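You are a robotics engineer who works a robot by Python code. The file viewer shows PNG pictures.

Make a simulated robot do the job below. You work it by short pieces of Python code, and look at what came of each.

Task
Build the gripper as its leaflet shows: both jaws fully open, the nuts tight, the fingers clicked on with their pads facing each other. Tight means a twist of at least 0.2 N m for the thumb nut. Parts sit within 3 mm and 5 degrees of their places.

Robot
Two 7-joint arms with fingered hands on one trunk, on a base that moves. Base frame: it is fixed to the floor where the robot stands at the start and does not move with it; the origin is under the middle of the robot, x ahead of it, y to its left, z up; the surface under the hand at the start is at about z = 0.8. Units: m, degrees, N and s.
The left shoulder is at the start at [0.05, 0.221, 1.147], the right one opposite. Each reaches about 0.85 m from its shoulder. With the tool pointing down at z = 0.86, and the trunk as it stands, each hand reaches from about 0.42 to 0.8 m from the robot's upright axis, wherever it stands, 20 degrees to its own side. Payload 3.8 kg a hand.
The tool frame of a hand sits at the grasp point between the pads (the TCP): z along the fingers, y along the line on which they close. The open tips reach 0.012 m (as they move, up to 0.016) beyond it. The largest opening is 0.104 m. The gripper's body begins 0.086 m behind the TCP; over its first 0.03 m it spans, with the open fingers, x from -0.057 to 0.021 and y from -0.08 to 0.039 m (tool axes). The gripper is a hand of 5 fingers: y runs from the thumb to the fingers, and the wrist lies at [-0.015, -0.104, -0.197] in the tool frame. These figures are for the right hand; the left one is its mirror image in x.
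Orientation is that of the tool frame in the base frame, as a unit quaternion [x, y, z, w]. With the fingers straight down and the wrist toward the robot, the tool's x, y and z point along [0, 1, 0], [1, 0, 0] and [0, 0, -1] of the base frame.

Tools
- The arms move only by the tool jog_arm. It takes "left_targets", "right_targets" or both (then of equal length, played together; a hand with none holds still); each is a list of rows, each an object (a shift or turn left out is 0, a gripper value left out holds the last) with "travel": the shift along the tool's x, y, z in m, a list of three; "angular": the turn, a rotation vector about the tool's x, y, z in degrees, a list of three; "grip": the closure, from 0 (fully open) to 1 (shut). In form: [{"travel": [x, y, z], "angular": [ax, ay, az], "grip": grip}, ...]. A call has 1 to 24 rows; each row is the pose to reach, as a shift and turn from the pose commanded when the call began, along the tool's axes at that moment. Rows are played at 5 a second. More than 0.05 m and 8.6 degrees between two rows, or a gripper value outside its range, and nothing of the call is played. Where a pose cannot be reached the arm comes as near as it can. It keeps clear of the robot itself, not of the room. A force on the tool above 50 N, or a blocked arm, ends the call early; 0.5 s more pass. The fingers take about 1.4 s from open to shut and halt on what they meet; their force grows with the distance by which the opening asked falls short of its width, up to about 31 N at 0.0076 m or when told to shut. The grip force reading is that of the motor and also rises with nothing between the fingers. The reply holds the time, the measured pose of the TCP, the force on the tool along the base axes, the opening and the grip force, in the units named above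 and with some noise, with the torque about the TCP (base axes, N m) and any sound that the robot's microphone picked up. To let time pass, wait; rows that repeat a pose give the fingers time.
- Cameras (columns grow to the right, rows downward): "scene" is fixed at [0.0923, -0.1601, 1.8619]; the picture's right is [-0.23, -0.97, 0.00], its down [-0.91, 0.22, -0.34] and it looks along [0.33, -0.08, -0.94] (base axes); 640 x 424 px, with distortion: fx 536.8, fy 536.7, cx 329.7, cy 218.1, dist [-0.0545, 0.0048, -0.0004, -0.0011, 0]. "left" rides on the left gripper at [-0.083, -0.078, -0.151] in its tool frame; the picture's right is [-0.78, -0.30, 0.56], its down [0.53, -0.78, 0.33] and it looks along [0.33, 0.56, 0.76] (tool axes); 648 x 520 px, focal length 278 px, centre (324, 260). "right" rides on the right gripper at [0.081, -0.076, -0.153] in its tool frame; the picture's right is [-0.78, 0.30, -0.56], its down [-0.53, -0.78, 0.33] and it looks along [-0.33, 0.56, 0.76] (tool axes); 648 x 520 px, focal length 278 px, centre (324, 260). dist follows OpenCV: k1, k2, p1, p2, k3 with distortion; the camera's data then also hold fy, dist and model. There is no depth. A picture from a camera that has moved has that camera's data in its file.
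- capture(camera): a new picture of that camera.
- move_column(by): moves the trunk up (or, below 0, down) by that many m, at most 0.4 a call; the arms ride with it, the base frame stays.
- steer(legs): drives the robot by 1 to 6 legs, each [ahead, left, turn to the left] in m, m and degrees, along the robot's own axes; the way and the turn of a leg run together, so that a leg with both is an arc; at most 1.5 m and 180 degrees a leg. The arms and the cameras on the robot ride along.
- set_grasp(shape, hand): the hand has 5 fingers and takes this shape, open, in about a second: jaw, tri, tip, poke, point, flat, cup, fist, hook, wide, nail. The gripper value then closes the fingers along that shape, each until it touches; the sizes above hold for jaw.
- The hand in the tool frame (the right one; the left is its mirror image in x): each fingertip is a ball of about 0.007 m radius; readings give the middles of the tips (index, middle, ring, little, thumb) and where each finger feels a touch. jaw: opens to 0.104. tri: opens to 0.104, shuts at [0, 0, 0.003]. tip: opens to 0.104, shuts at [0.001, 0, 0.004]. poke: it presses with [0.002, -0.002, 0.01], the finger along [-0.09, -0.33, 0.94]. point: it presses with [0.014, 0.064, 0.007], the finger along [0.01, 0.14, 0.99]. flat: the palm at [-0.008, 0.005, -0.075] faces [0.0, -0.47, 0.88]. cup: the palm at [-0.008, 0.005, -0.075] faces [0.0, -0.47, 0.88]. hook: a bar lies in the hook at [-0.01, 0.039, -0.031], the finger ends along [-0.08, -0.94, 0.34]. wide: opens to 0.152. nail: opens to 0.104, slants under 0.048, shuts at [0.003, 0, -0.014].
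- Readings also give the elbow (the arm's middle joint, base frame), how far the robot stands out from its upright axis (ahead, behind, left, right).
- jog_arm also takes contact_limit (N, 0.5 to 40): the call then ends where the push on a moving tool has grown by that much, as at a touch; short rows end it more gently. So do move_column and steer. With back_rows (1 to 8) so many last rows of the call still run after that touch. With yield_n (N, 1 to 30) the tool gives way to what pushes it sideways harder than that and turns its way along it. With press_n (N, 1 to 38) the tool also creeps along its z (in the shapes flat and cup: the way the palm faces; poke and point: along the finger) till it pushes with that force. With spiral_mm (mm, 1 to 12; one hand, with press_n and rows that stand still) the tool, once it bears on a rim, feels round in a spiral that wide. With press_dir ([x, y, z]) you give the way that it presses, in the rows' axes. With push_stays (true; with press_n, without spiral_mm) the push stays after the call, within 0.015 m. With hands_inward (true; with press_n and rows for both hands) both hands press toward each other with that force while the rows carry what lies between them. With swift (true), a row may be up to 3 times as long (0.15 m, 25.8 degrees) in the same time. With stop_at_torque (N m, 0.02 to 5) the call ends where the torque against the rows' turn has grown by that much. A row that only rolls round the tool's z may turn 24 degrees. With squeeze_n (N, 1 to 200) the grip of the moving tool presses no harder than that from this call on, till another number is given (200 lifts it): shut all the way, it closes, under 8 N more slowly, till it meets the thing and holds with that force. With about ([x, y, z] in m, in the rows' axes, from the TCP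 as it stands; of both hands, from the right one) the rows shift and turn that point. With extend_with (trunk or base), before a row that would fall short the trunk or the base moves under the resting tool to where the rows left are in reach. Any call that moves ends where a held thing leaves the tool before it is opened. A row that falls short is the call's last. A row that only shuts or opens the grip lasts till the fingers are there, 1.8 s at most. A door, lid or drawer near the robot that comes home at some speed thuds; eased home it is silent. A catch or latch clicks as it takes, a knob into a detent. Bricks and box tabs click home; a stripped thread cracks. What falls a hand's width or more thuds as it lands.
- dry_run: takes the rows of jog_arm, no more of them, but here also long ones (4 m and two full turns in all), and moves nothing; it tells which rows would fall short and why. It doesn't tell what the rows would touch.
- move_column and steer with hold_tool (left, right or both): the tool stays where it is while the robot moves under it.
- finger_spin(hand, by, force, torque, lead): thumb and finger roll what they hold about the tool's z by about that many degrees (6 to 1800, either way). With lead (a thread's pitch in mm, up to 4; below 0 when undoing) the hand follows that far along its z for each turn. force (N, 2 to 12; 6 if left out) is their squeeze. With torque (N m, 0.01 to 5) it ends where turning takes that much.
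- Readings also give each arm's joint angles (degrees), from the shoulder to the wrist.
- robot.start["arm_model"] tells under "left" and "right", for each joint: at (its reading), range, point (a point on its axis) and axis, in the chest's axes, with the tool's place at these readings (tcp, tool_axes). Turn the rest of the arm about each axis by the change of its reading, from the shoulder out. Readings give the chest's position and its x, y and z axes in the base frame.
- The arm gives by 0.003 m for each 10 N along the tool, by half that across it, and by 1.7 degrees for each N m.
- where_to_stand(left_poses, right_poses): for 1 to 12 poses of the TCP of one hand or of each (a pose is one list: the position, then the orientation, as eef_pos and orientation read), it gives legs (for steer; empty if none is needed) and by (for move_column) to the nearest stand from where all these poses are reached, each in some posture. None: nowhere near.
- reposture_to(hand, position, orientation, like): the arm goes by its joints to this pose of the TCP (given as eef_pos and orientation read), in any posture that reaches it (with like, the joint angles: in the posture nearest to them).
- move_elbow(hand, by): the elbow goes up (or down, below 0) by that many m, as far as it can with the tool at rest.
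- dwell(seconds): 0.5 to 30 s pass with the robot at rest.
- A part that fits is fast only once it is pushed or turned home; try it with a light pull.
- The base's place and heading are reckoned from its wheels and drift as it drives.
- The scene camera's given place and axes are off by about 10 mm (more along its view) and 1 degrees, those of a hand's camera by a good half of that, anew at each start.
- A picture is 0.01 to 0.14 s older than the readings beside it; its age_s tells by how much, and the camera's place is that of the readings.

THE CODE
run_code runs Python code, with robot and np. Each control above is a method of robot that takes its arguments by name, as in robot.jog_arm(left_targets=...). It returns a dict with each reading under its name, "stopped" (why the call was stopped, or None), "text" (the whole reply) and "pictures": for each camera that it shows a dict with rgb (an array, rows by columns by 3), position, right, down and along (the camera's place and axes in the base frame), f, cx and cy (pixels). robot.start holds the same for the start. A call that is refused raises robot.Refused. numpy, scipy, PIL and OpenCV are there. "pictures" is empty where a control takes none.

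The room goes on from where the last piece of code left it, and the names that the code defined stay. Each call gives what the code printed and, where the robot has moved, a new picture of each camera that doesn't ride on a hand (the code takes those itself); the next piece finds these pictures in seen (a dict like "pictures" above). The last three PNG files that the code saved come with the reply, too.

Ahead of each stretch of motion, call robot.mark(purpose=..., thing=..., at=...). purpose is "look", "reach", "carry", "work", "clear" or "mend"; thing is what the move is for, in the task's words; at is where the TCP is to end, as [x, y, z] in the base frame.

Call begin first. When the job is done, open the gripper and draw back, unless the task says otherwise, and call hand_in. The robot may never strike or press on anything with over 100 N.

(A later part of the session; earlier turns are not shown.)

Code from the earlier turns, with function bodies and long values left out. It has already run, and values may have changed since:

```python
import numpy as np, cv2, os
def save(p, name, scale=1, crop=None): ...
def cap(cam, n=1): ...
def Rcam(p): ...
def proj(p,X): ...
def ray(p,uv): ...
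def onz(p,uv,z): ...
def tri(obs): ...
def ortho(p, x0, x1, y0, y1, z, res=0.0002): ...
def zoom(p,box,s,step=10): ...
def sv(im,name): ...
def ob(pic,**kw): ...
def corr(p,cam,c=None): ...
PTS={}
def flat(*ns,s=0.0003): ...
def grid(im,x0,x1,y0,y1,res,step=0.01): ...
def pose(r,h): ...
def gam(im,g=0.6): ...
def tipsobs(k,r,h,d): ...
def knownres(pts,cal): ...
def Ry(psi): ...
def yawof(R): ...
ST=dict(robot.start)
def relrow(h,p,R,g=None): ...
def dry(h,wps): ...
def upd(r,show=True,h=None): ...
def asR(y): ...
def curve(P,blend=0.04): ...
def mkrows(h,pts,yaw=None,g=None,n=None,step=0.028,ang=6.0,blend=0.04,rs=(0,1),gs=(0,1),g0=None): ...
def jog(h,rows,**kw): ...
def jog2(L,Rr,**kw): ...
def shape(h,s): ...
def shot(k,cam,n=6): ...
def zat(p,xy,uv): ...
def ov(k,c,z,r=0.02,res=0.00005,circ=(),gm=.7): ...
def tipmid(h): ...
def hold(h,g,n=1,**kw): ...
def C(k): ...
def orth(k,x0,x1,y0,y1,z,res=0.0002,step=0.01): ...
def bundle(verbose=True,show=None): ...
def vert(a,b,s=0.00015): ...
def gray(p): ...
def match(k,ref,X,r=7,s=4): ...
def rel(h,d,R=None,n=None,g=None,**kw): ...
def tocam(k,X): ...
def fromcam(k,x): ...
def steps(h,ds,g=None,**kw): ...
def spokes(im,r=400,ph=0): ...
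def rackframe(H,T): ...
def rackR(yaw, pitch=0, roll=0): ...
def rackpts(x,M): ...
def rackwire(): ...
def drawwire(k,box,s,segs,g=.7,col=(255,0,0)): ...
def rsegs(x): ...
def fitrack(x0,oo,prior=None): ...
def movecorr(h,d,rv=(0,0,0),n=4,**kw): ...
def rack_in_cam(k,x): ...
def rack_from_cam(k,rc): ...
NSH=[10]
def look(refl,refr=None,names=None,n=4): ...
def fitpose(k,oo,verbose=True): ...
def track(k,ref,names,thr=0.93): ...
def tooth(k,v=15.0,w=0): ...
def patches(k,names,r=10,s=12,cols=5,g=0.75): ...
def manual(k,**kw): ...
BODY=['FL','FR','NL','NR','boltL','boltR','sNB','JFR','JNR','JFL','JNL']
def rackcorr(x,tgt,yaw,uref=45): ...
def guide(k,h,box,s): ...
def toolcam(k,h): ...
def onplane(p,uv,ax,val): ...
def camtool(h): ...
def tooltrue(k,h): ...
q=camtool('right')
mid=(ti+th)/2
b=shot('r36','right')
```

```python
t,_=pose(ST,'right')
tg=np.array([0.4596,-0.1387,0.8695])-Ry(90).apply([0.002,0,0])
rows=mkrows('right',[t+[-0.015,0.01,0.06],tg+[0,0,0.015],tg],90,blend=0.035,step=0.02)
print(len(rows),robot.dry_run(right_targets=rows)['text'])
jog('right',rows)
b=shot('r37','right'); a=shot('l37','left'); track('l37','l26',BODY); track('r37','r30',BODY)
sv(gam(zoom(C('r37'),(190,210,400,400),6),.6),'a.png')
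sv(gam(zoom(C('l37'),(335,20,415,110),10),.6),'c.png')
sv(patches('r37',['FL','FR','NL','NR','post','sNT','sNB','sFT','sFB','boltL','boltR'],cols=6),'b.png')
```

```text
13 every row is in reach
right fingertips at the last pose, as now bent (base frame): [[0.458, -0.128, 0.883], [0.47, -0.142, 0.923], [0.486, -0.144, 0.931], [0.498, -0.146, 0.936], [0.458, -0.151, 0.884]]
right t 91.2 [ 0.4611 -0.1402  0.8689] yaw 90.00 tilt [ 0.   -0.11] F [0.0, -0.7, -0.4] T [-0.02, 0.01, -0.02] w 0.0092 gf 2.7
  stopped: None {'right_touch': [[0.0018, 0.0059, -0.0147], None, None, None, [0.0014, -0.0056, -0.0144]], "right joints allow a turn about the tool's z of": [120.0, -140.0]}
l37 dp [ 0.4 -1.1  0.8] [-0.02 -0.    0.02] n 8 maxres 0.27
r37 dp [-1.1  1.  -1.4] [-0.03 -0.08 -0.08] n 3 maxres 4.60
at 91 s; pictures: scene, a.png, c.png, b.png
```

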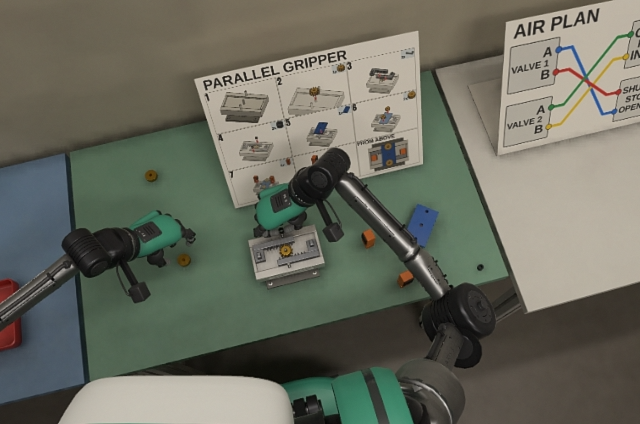

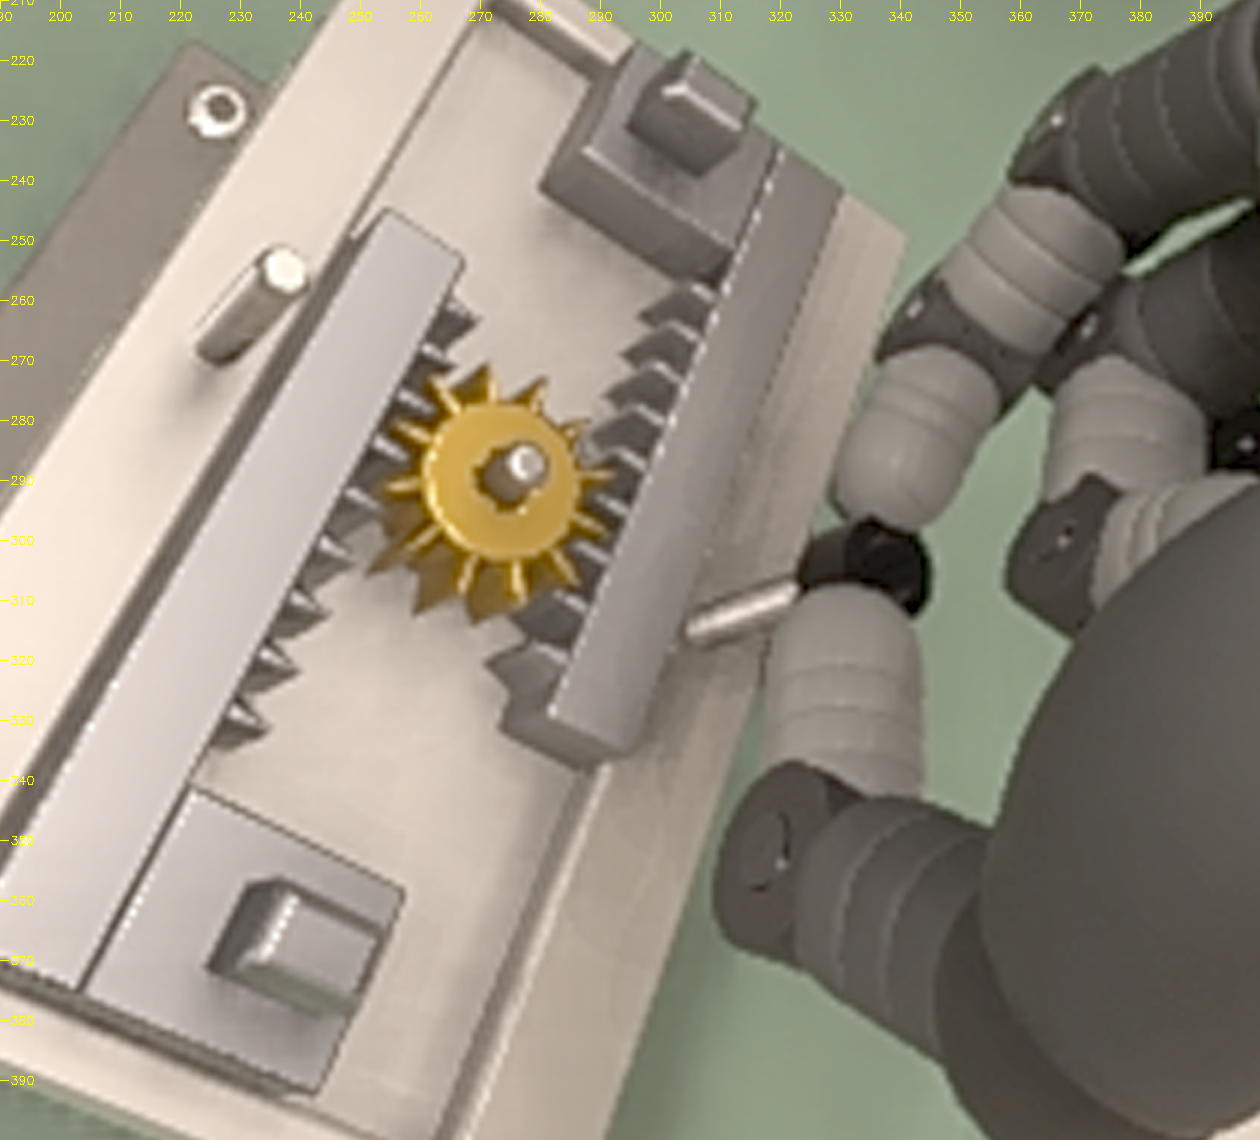

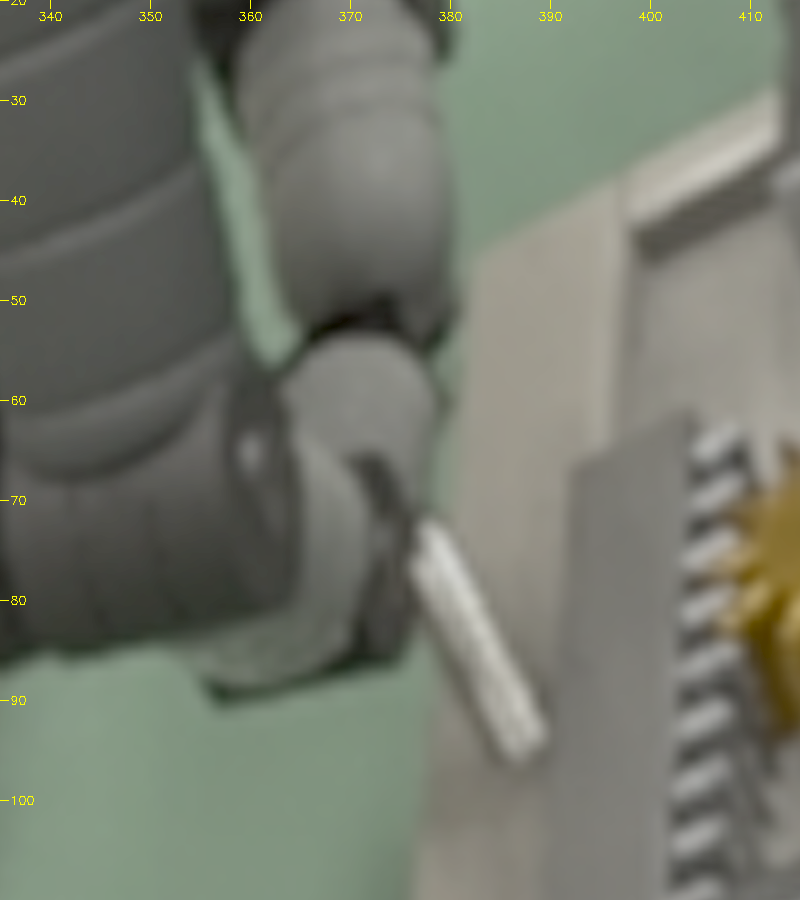

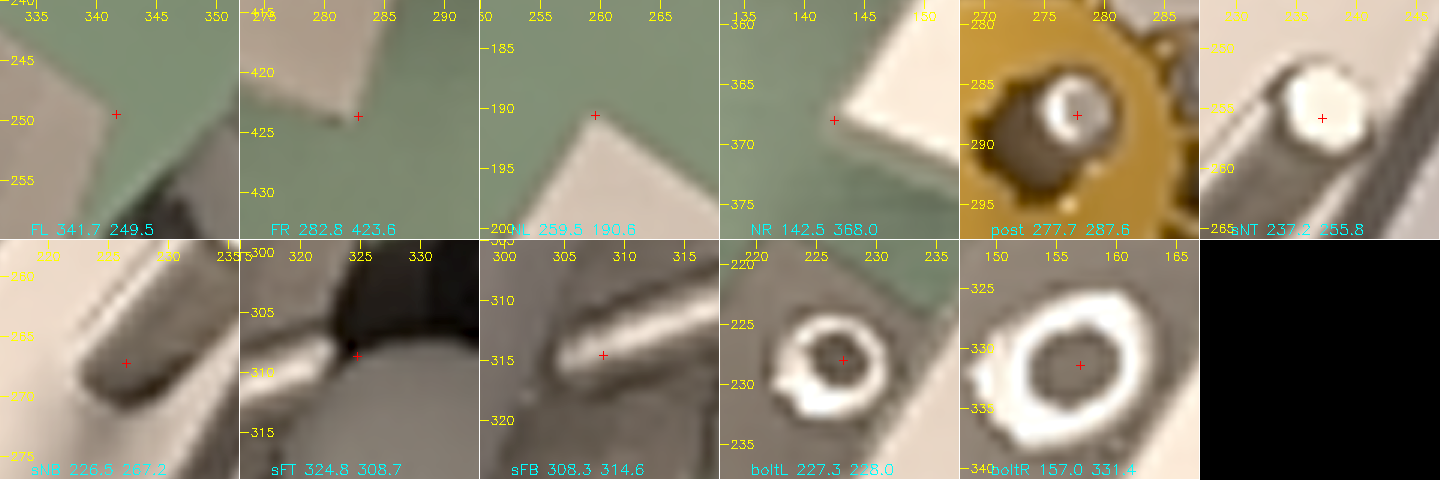

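```python
manual('r37',FL=(341.2,249.4),FR=(282.3,424.3),NL=(259.4,190.3),NR=(142.9,367.7),post=(277.6,287.2),sNT=(237.4,255.0),sNB=(226.6,267.2),sFB=(308.3,314.7),boltL=(226.9,228),boltR=(156.8,331.2))
def circ(c,r,n=36,R=None):
    a=np.linspace(0,2*np.pi,n+1); P=np.c_[r*np.cos(a),r*np.sin(a),0*a]
    if R is not None: P=R.apply(P)
    P=P+np.array(c); return list(zip(P[:-1],P[1:]))
def toworld(k,h,x): t,R=tooltrue(k,h); return t+R.apply(x)
spT=onplane(q,(338.0,304.2),2,-0.0161); print(spT)
W=toworld('r37','right',spT); print(W,W-PTS['sFT'])
segs=circ(W,.0056)+circ(W,.0031)+circ(W-[0,0,.0085],.0056)+circ(PTS['sFB'],.003)+circ(PTS['sFT'],.003)
sv(drawwire('r37',(295,280,360,335),16,segs,g=.45),'a.png'); sv(drawwire('l37',(350,35,400,105),14,segs,g=.5),'b.png')
```

```text
r37 dp [-1.3  1.3 -1.4] [ 0.01  0.   -0.08] n 10 maxres 0.95
[ 0.0014 -0.0003 -0.0161]
[ 0.4585 -0.1401  0.8853] [-0.0011 -0.0014  0.0169]
at 91 s; pictures: a.png, b.png
```

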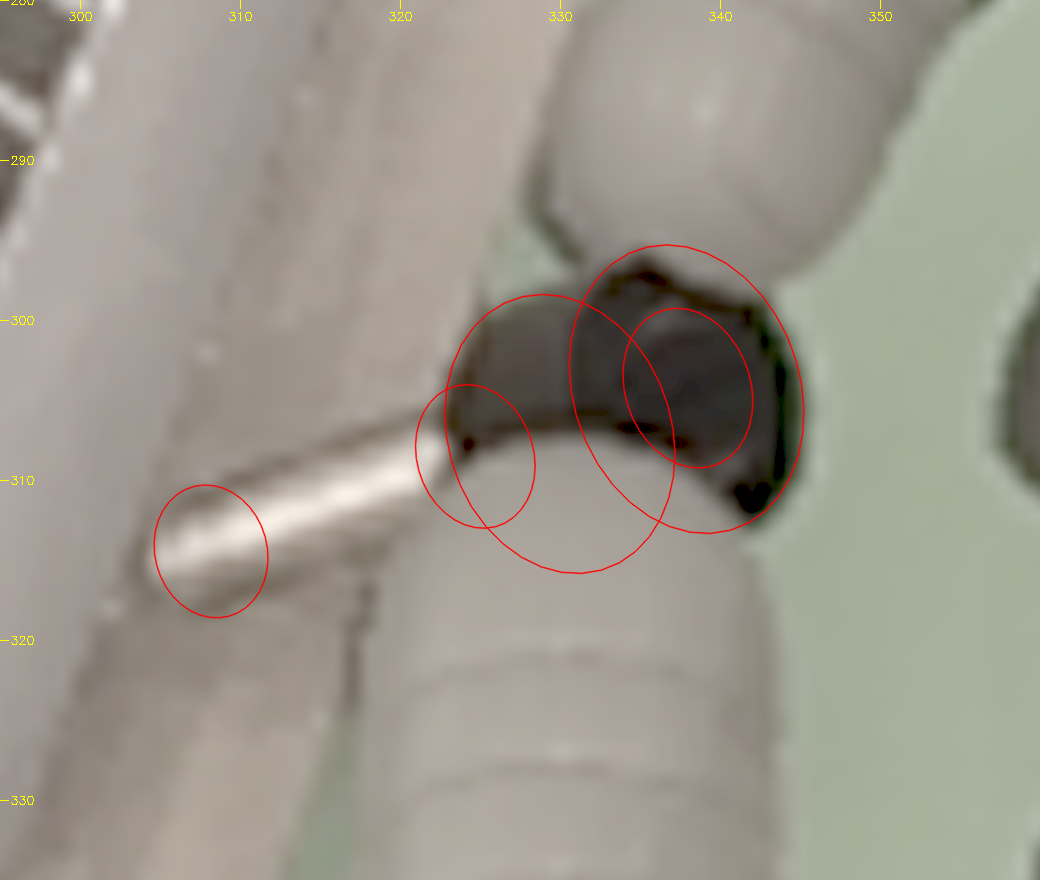

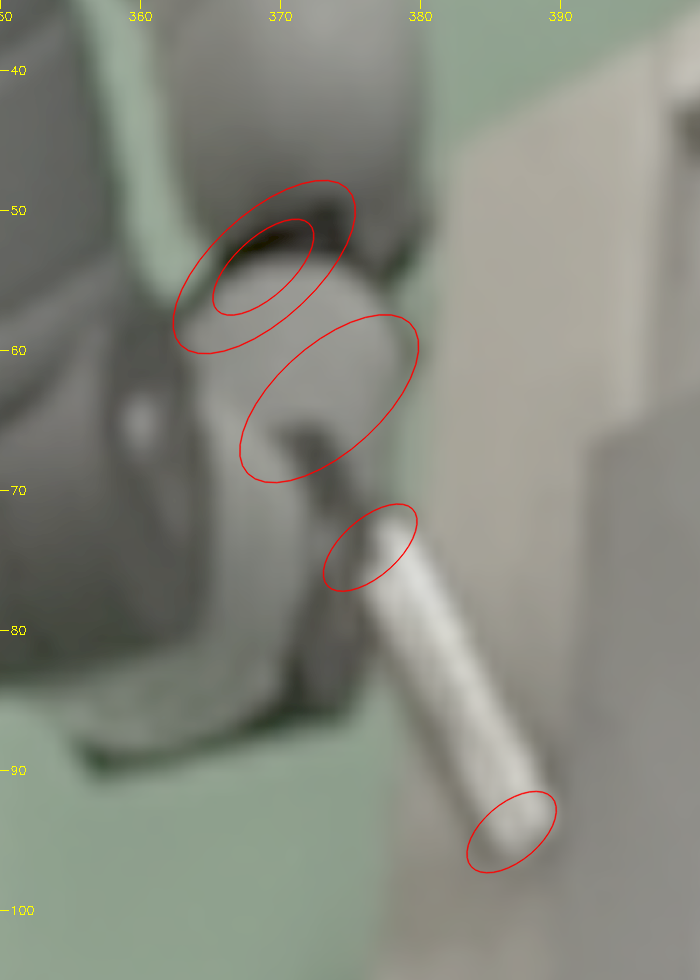

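```python
NSH[0]=37
steps('right',[(0.0008,0.001,-0.003),(0.0010,0.0014,-0.0062)])
BODY2=BODY+['sNT','post']
kl,kr=look(None,'r37',BODY2)
W=toworld(kr,'right',spT); print(W,W-PTS['sFT'])
def spsegs(W,s='sF'): return circ(W,.0056)+circ(W,.0031)+circ(W-[0,0,.0085],.0056)+circ(PTS[s+'B'],.003)+circ(PTS[s+'T'],.003)
sv(drawwire(kr,(295,280,360,335),16,spsegs(W),g=.45),'a.png')
```

```text
right t 92.0 [ 0.4617 -0.1387  0.864 ] yaw 90.00 tilt [ 0.11 -0.11] F [0.3, 0.5, 0.4] T [0.01, -0.03, 0.04] w 0.0092 gf 3.1
  stopped: None {'right_touch': [[0.002, 0.0076, -0.0149], None, None, None, [0.0015, -0.0042, -0.0142]], "right joints allow a turn about the tool's z of": [120.0, -140.0]}
r38 dp [ 0.1 -0.6 -0.7] [-0.02 -0.    0.02] n 13 maxres 0.51
[ 0.4596 -0.1389  0.8799] [-0.     -0.0002  0.0115]
at 92 s; pictures: scene, a.png
```

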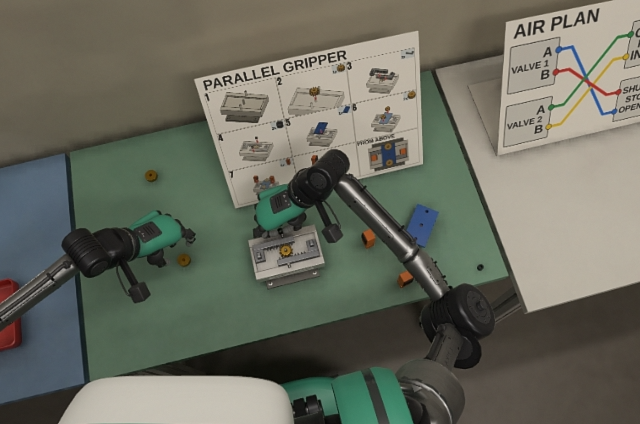

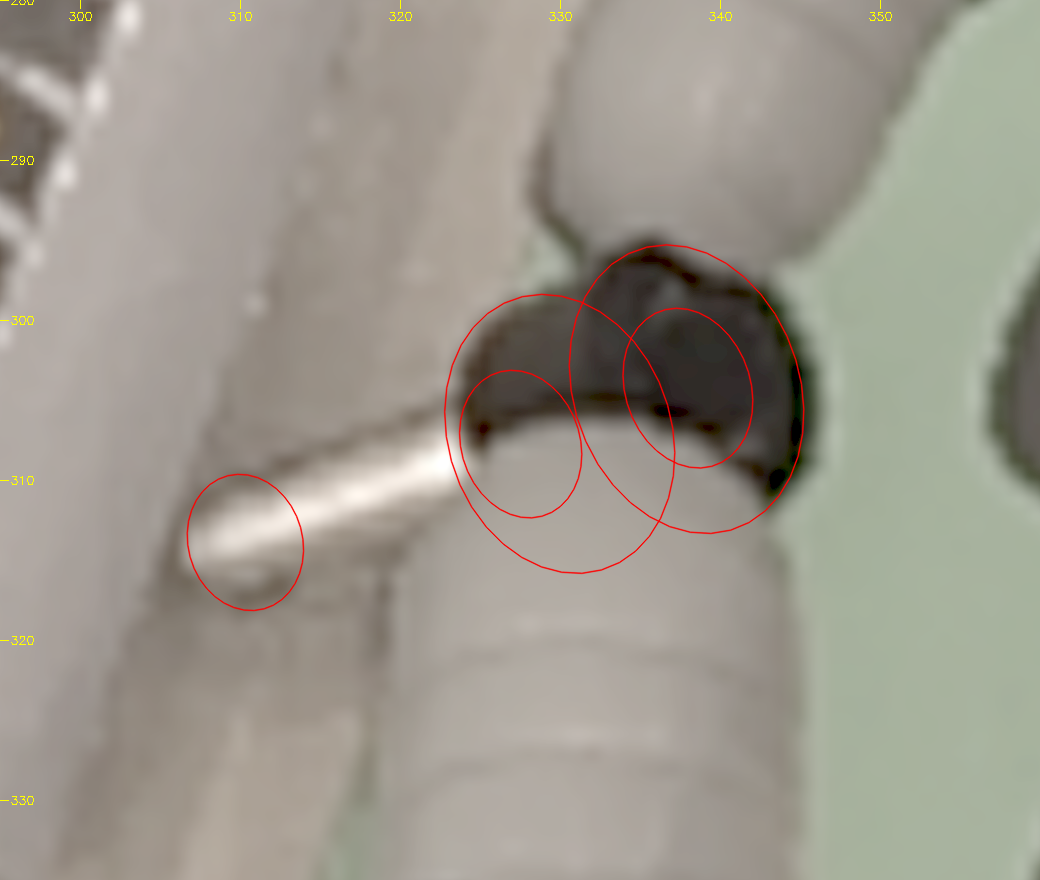

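```python
steps('right',[(0,0,-z) for z in (0.0015,0.003,0.004,0.005,0.006,0.008,0.010,0.012,0.014,0.016)],contact_limit=1.5)
kl,kr=look('l26','r37',BODY2)
W=toworld(kr,'right',spT); print(W,W-PTS['sFT'])
sv(drawwire(kr,(295,280,360,335),16,spsegs(W),g=.45),'a.png')
sv(drawwire(kl,(350,35,400,105),14,spsegs(W),g=.5),'b.png')
```

```text
right t 94.3 [ 0.4616 -0.1383  0.847 ] yaw 89.89 tilt [ 0.11 -0.11] F [-0.2, -0.2, -0.2] T [-0.05, -0.04, -0.01] w 0.0097 gf 3.2
  stopped: None {'right_touch': [[0.0014, 0.0061, -0.014], None, None, None, [0.0028, -0.0062, -0.0151]], "right joints allow a turn about the tool's z of": [130.0, -140.0]}
l39 dp [ 0.6 -1.1  0.8] [-0.05 -0.02 -0.02] n 9 maxres 0.24
r39 dp [-0.7 -0.   0.3] [-0.   -0.02  0.11] n 11 maxres 0.65
[ 0.4599 -0.139   0.8631] [ 0.0003 -0.0003 -0.0053]
at 94 s; pictures: scene, a.png, b.png
```

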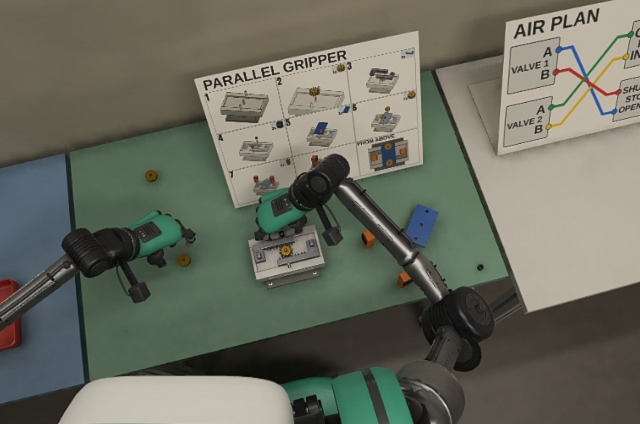

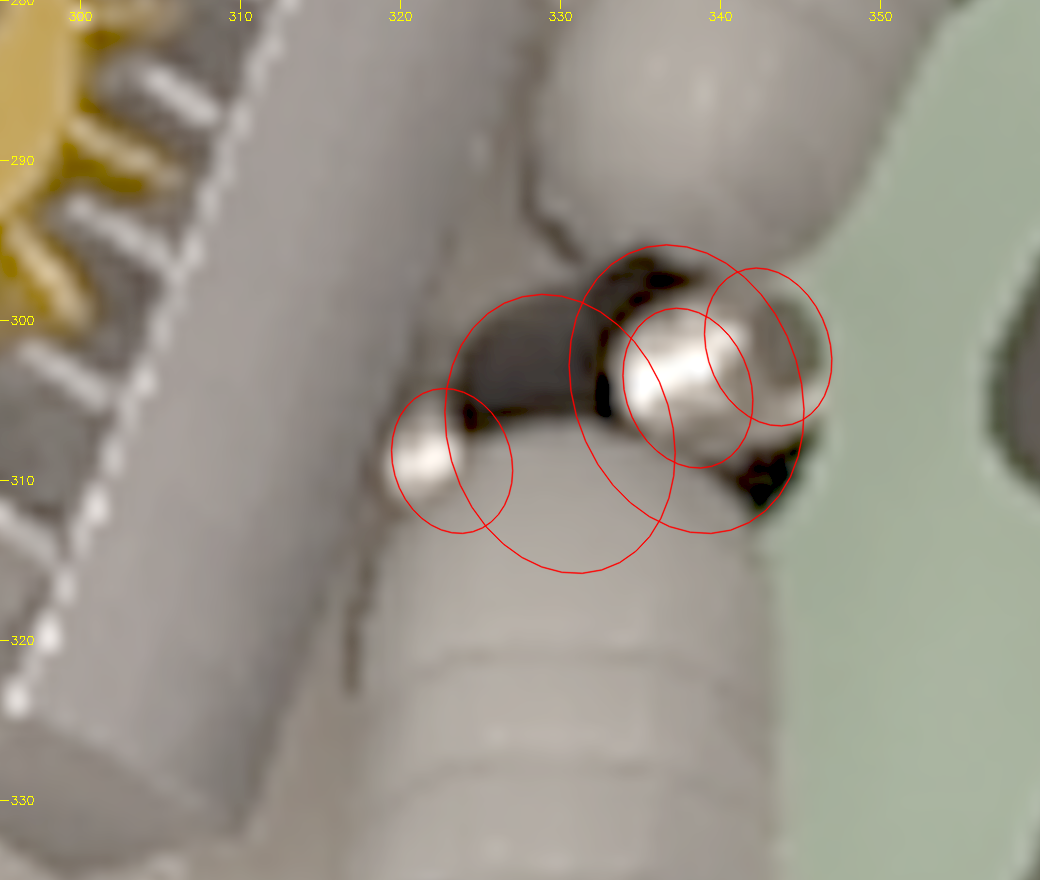

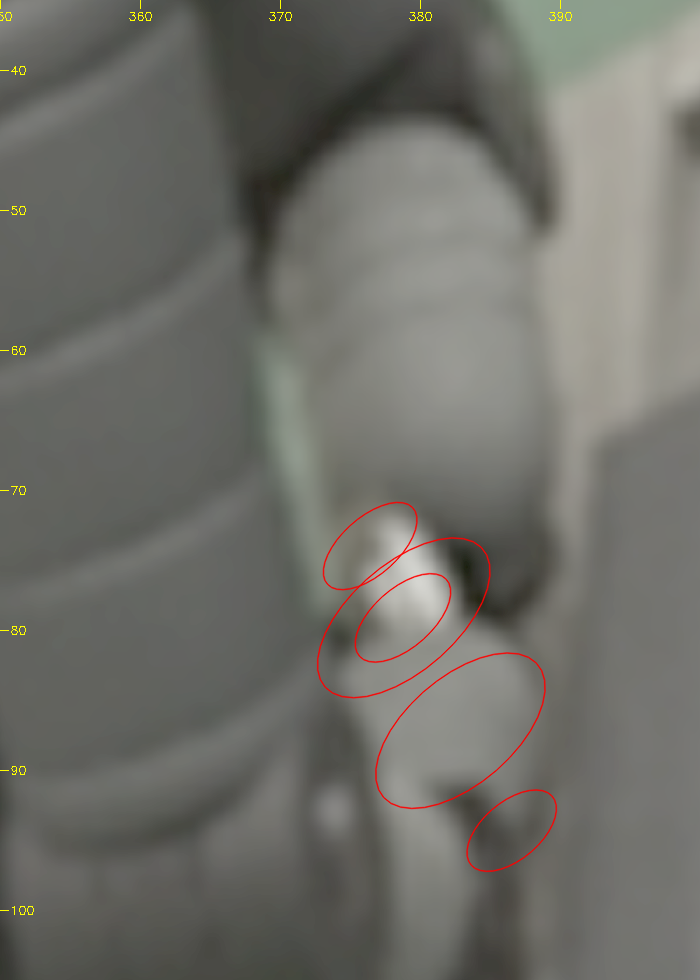

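```python
robot.mark(purpose='clear',thing='first spacer',at=[0.4616,-0.1383,0.885])
hold('right',0.80)
kl,kr=look(None,'r37',BODY2)
sv(drawwire(kr,(295,280,360,335),16,spsegs(PTS['sFB']+[0,0,.0085]),g=.45),'a.png')
sp2=onz(C('s26'),(480.3,266.6),0.806); print(sp2)
tg=np.array([sp2[0],sp2[1],0.822])-Ry(90).apply([0.002,0,0])
robot.mark(purpose='reach',thing='second spacer',at=[tg[0],tg[1],0.792])
t,_=pose(ST,'right')
rows=mkrows('right',[t+[0,0,0.052],tg+[0,0,0.075],tg],90,blend=0.035,step=0.028,g=0.79)
print(len(rows),robot.dry_run(right_targets=rows)['text'])
jog('right',rows)
b=shot('r41','right'); a=shot('l41','left'); track('l41','l26',BODY); NSH[0]=41
sv(drawwire('l41',(360,55,410,115),14,spsegs(PTS['sFB']+[0,0,.0085]),g=.5),'b.png')
sv(gam(zoom(b,(280,250,380,370),8),.55),'c.png')
```

```text
right t 95.9 [ 0.4614 -0.1381  0.8471] yaw 90.00 tilt [ 0.11 -0.11] F [0.5, 0.8, 0.1] T [-0.01, -0.04, 0.01] w 0.0207 gf 0.1
  stopped: None {'left_mean force': [-0.12, 0.1, 0.12], 'right_mean force': [-0.14, -0.02, 0.12], "right joints allow a turn about the tool's z of": [130.0, -140.0]}
r40 dp [-0.6 -0.1  0.3] [-0.02 -0.02  0.12] n 11 maxres 0.65
[ 0.3083 -0.516   0.806 ]
20 every row is in reach
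right fingertips at the last pose, as now bent (base frame): [[0.309, -0.499, 0.836], [0.32, -0.52, 0.87], [0.337, -0.522, 0.879], [0.349, -0.523, 0.885], [0.309, -0.534, 0.837]]
right t 100.5 [ 0.3113 -0.5168  0.821 ] yaw 90.00 tilt [ 0.11 -0.11] F [0.2, -1.0, -0.4] T [0.03, 0.01, 0.02] w 0.022 gf 0.2
  stopped: None {"right joints allow a turn about the tool's z of": [190.0, -80.0]}
l41 dp [ 0.3 -1.1  0.7] [-0.05 -0.01  0.03] n 9 maxres 0.23
at 101 s; pictures: scene, a.png, b.png, c.png
```

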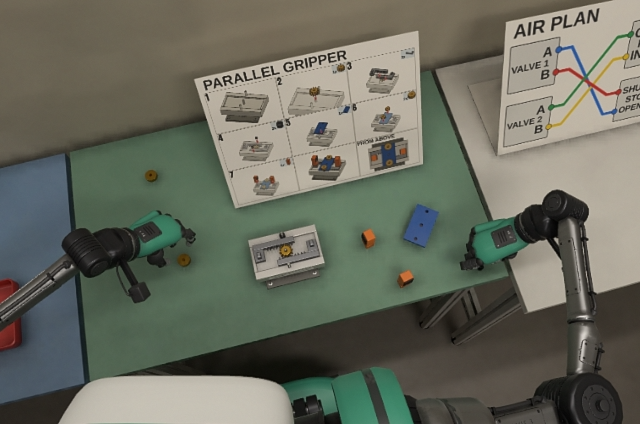

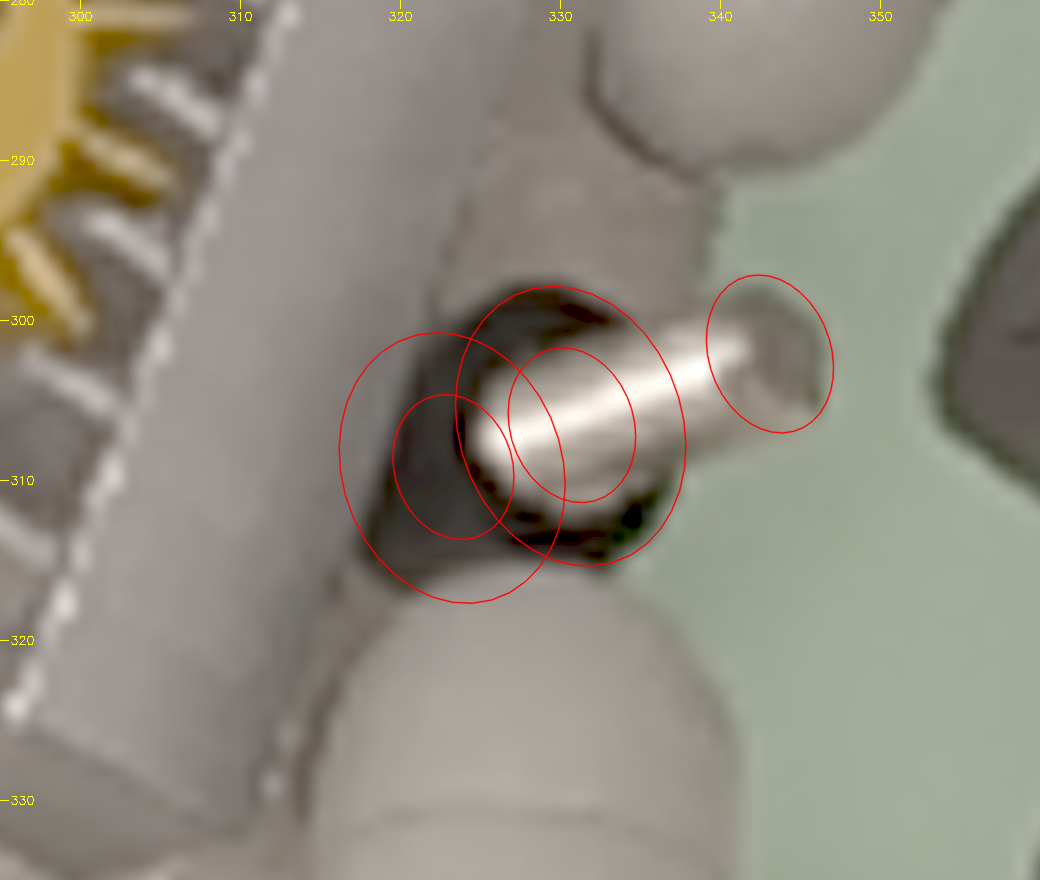

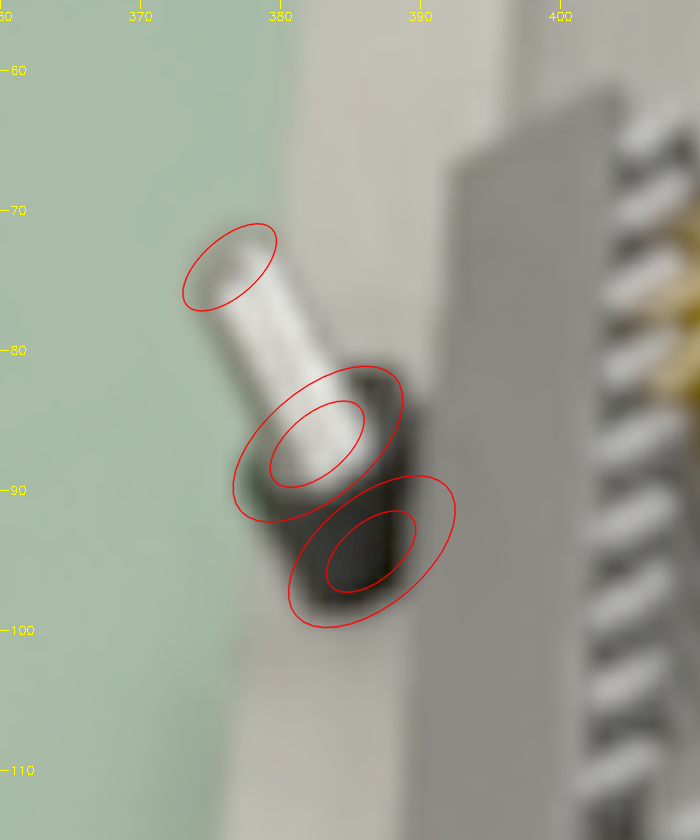

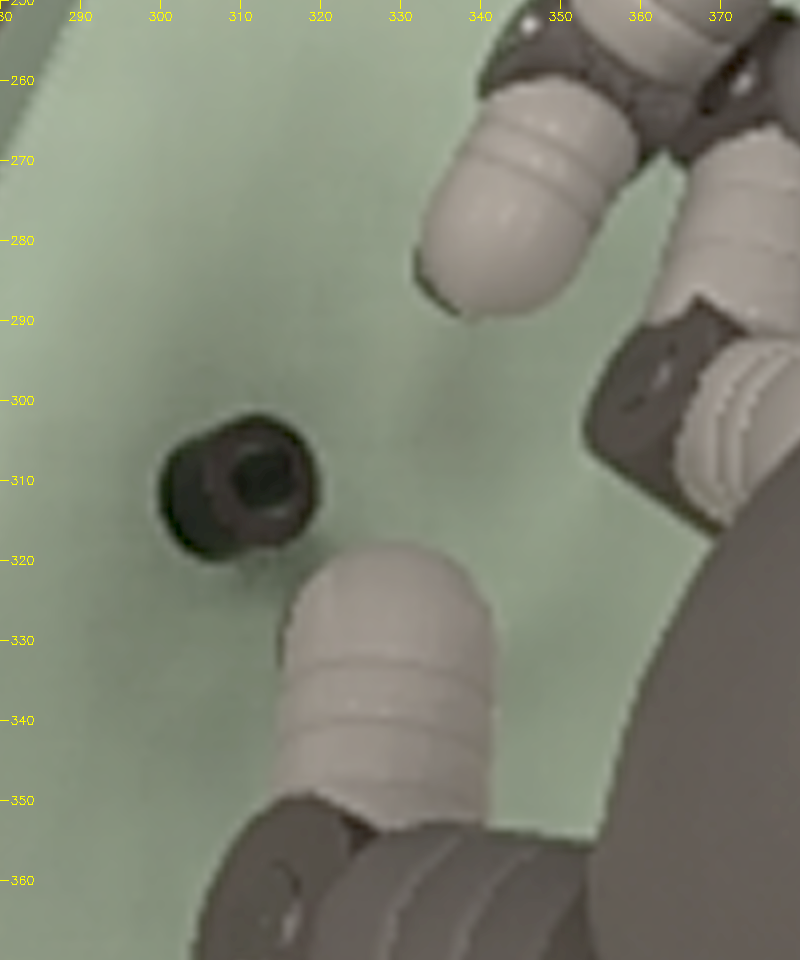

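```python
s_=onplane(q,(312.7,309.8),2,0.8212-0.8092); print(s_)
dx,dy=s_[0]-0.0016,s_[1]+0.0003
rows=[{'travel':[dx*min(1,z/0.012),dy*min(1,z/0.012),z]} for z in (0.006,0.012,0.017,0.021,0.024,0.026,0.027,0.028,0.029,0.030,0.031,0.032)]
jog('right',rows,contact_limit=2.5)
b=shot('r42','right')
sv(gam(zoom(b,(305,265,375,345),12),.55),'b.png')
```

```text
[0.003  0.0012 0.012 ]
right t 103.5 [ 0.3108 -0.5135  0.7938] yaw 90.00 tilt [0.11 0.  ] F [-0.6, 0.2, 1.5] T [0.02, -0.01, -0.01] w 0.0219 gf 0.0
  stopped: stopped in row 12 (right hand): the force on the tool changed by as much as was asked; the commanded pose now lies on the row's line, as far along as the tool got {'right_touch': [[0.0061, 0.0134, -0.0072], None, None, None, None], "right joints allow a turn about the tool's z of": [200.0, -80.0], 'stopped in row 12 (right hand)': "the force on the tool changed by as much as was asked; the commanded pose now lies on the row's line, as far along as the tool got"}
at 103 s; pictures: scene, b.png
```

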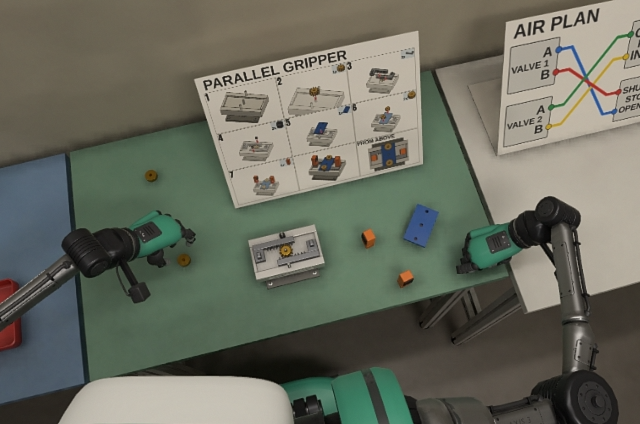

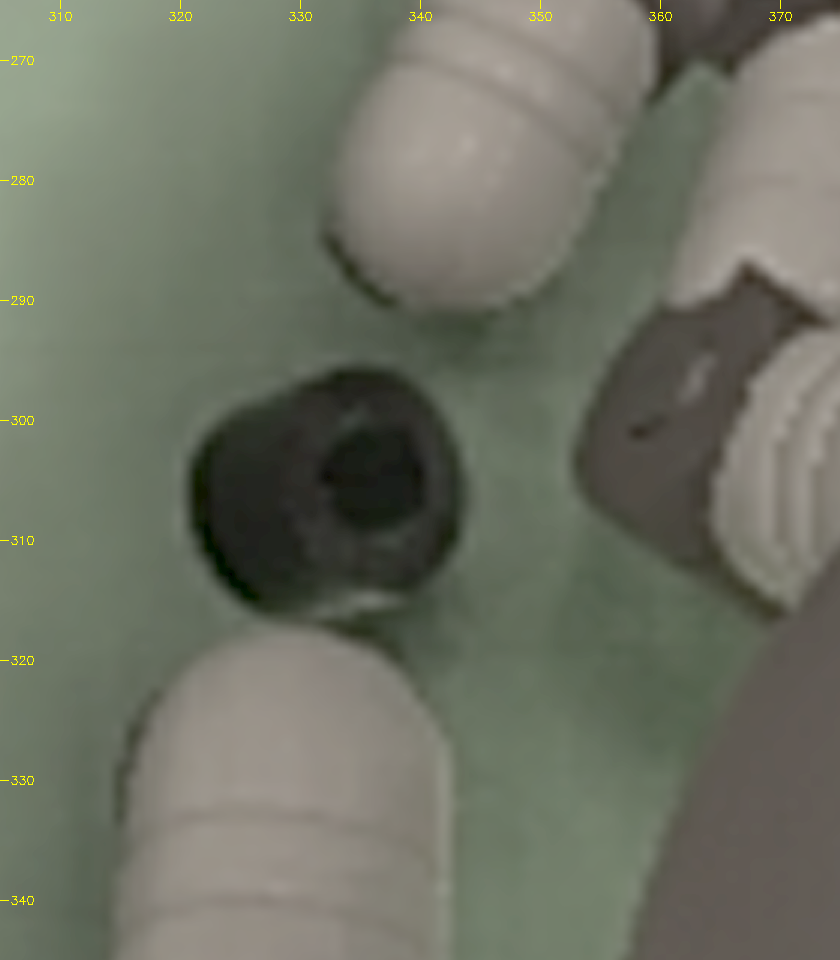

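```python
s_=onplane(q,(336.3,304.8),2,-0.016); d=s_-mid; print(s_,d)
dx=float(np.clip(d[0]-0.0003,-.002,.002)); dy=float(np.clip(d[1],-.003,.003))
jog('right',[{'travel':[dx,dy,0],'grip':0.83},{'travel':[dx,dy,0],'grip':1.0}],squeeze_n=5,press_n=3)
shot('r43','right')
robot.mark(purpose='carry',thing='second spacer',at=[0.3957,-0.139,0.848])
steps('right',[(0,0,0.003),(0,0,0.010),(0,0,0.018),(0,0,0.026)])
b=shot('r44','right')
sv(np.hstack([gam(zoom(C('r43'),(315,285,355,325),16),.45),gam(zoom(b,(315,285,355,325),16),.45)]),'b.png')
print(np.array(ST['right_fingertips'])[[0,4]])
```

```text
[ 0.0024 -0.0013 -0.016 ] [ 0.0005 -0.0008 -0.0013]
right t 105.4 [ 0.3111 -0.5159  0.7913] yaw 90.00 tilt [0.11 0.  ] F [-0.1, 0.1, 2.1] T [0.01, 0.0, 0.03] w 0.0104 gf 4.9
  stopped: None {'right_touch': [[0.004, 0.0101, -0.0102], None, None, None, [0.0027, -0.005, -0.0161]], "right joints allow a turn about the tool's z of": [200.0, -80.0]}
right t 106.7 [ 0.3094 -0.5157  0.8181] yaw 89.89 tilt [ 0.11 -0.11] F [-1.4, 0.3, 0.3] T [-0.02, 0.0, 0.01] w 0.0095 gf 5.1
  stopped: None {'right_touch': [[0.0032, 0.0062, -0.0137], None, None, None, [0.003, -0.0063, -0.0143]], "right joints allow a turn about the tool's z of": [190.0, -80.0]}
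[[ 0.0035  0.0113 -0.0141]
 [ 0.0028 -0.012  -0.0146]]
at 107 s; pictures: scene, b.png
```

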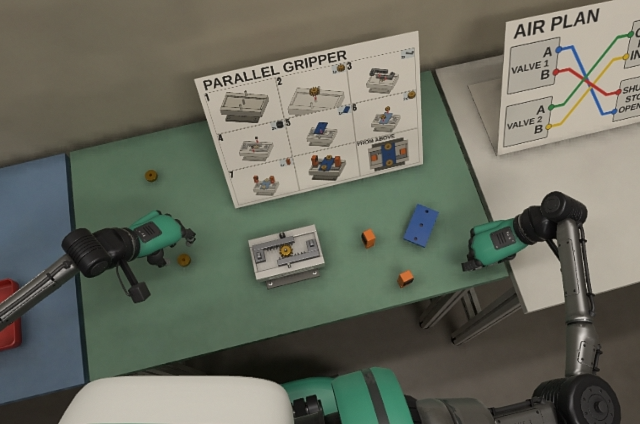

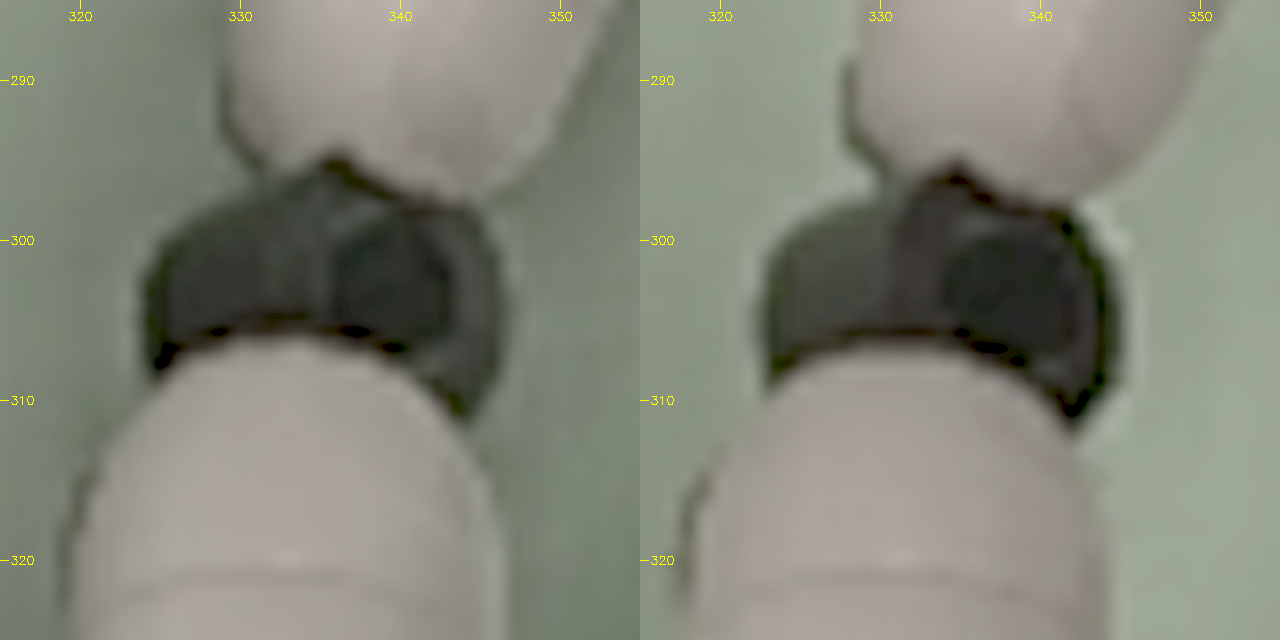

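```python
t,_=pose(ST,'right')
tg=np.array([0.3937,-0.139,0.8695])-Ry(90).apply([0.0015,0,0])
rows=mkrows('right',[t+[0,0,0.068],tg+[0,0,0.018],tg],90,blend=0.035,step=0.024)
print(len(rows),robot.dry_run(right_targets=rows)['text'])
jog('right',rows)
b=shot('r45','right'); a=shot('l45','left'); track('l45','l26',BODY); track('r45','r37',BODY2); NSH[0]=45
W=toworld('r45','right',spT); print(W,W-PTS['sNT'])
sv(drawwire('r45',(295,280,360,335),16,spsegs(W,'sN'),g=.45),'a.png')
sv(drawwire('l45',(440,0,500,75),13,spsegs(W,'sN'),g=.5),'c.png')
sv(patches('r45',['FL','FR','NL','NR','post','sNB','boltL','boltR','JNL','JNR'],cols=5),'b.png')
```

```text
20 every row is in reach
right fingertips at the last pose, as now bent (base frame): [[0.39, -0.127, 0.883], [0.402, -0.141, 0.926], [0.419, -0.143, 0.933], [0.431, -0.144, 0.938], [0.391, -0.15, 0.884]]
right t 111.1 [ 0.3952 -0.1389  0.8694] yaw 89.89 tilt [-0.   -0.11] F [-0.7, 0.4, -0.1] T [0.0, 0.05, 0.01] w 0.0087 gf 3.0
  stopped: None {'right_touch': [[0.0026, 0.0057, -0.0142], None, None, None, [0.0029, -0.0065, -0.0148]], "right joints allow a turn about the tool's z of": [30.0, -80.0]}
l45 dp [ 0.5 -1.2  0.8] [-0.01 -0.02  0.04] n 7 maxres 0.30
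r45 dp [-0.3 -0.  -0.8] [-0.01 -0.    0.04] n 2 maxres 0.09
[ 0.3927 -0.139   0.8854] [-0.0009  0.      0.0169]
at 111 s; pictures: scene, a.png, c.png, b.png
```

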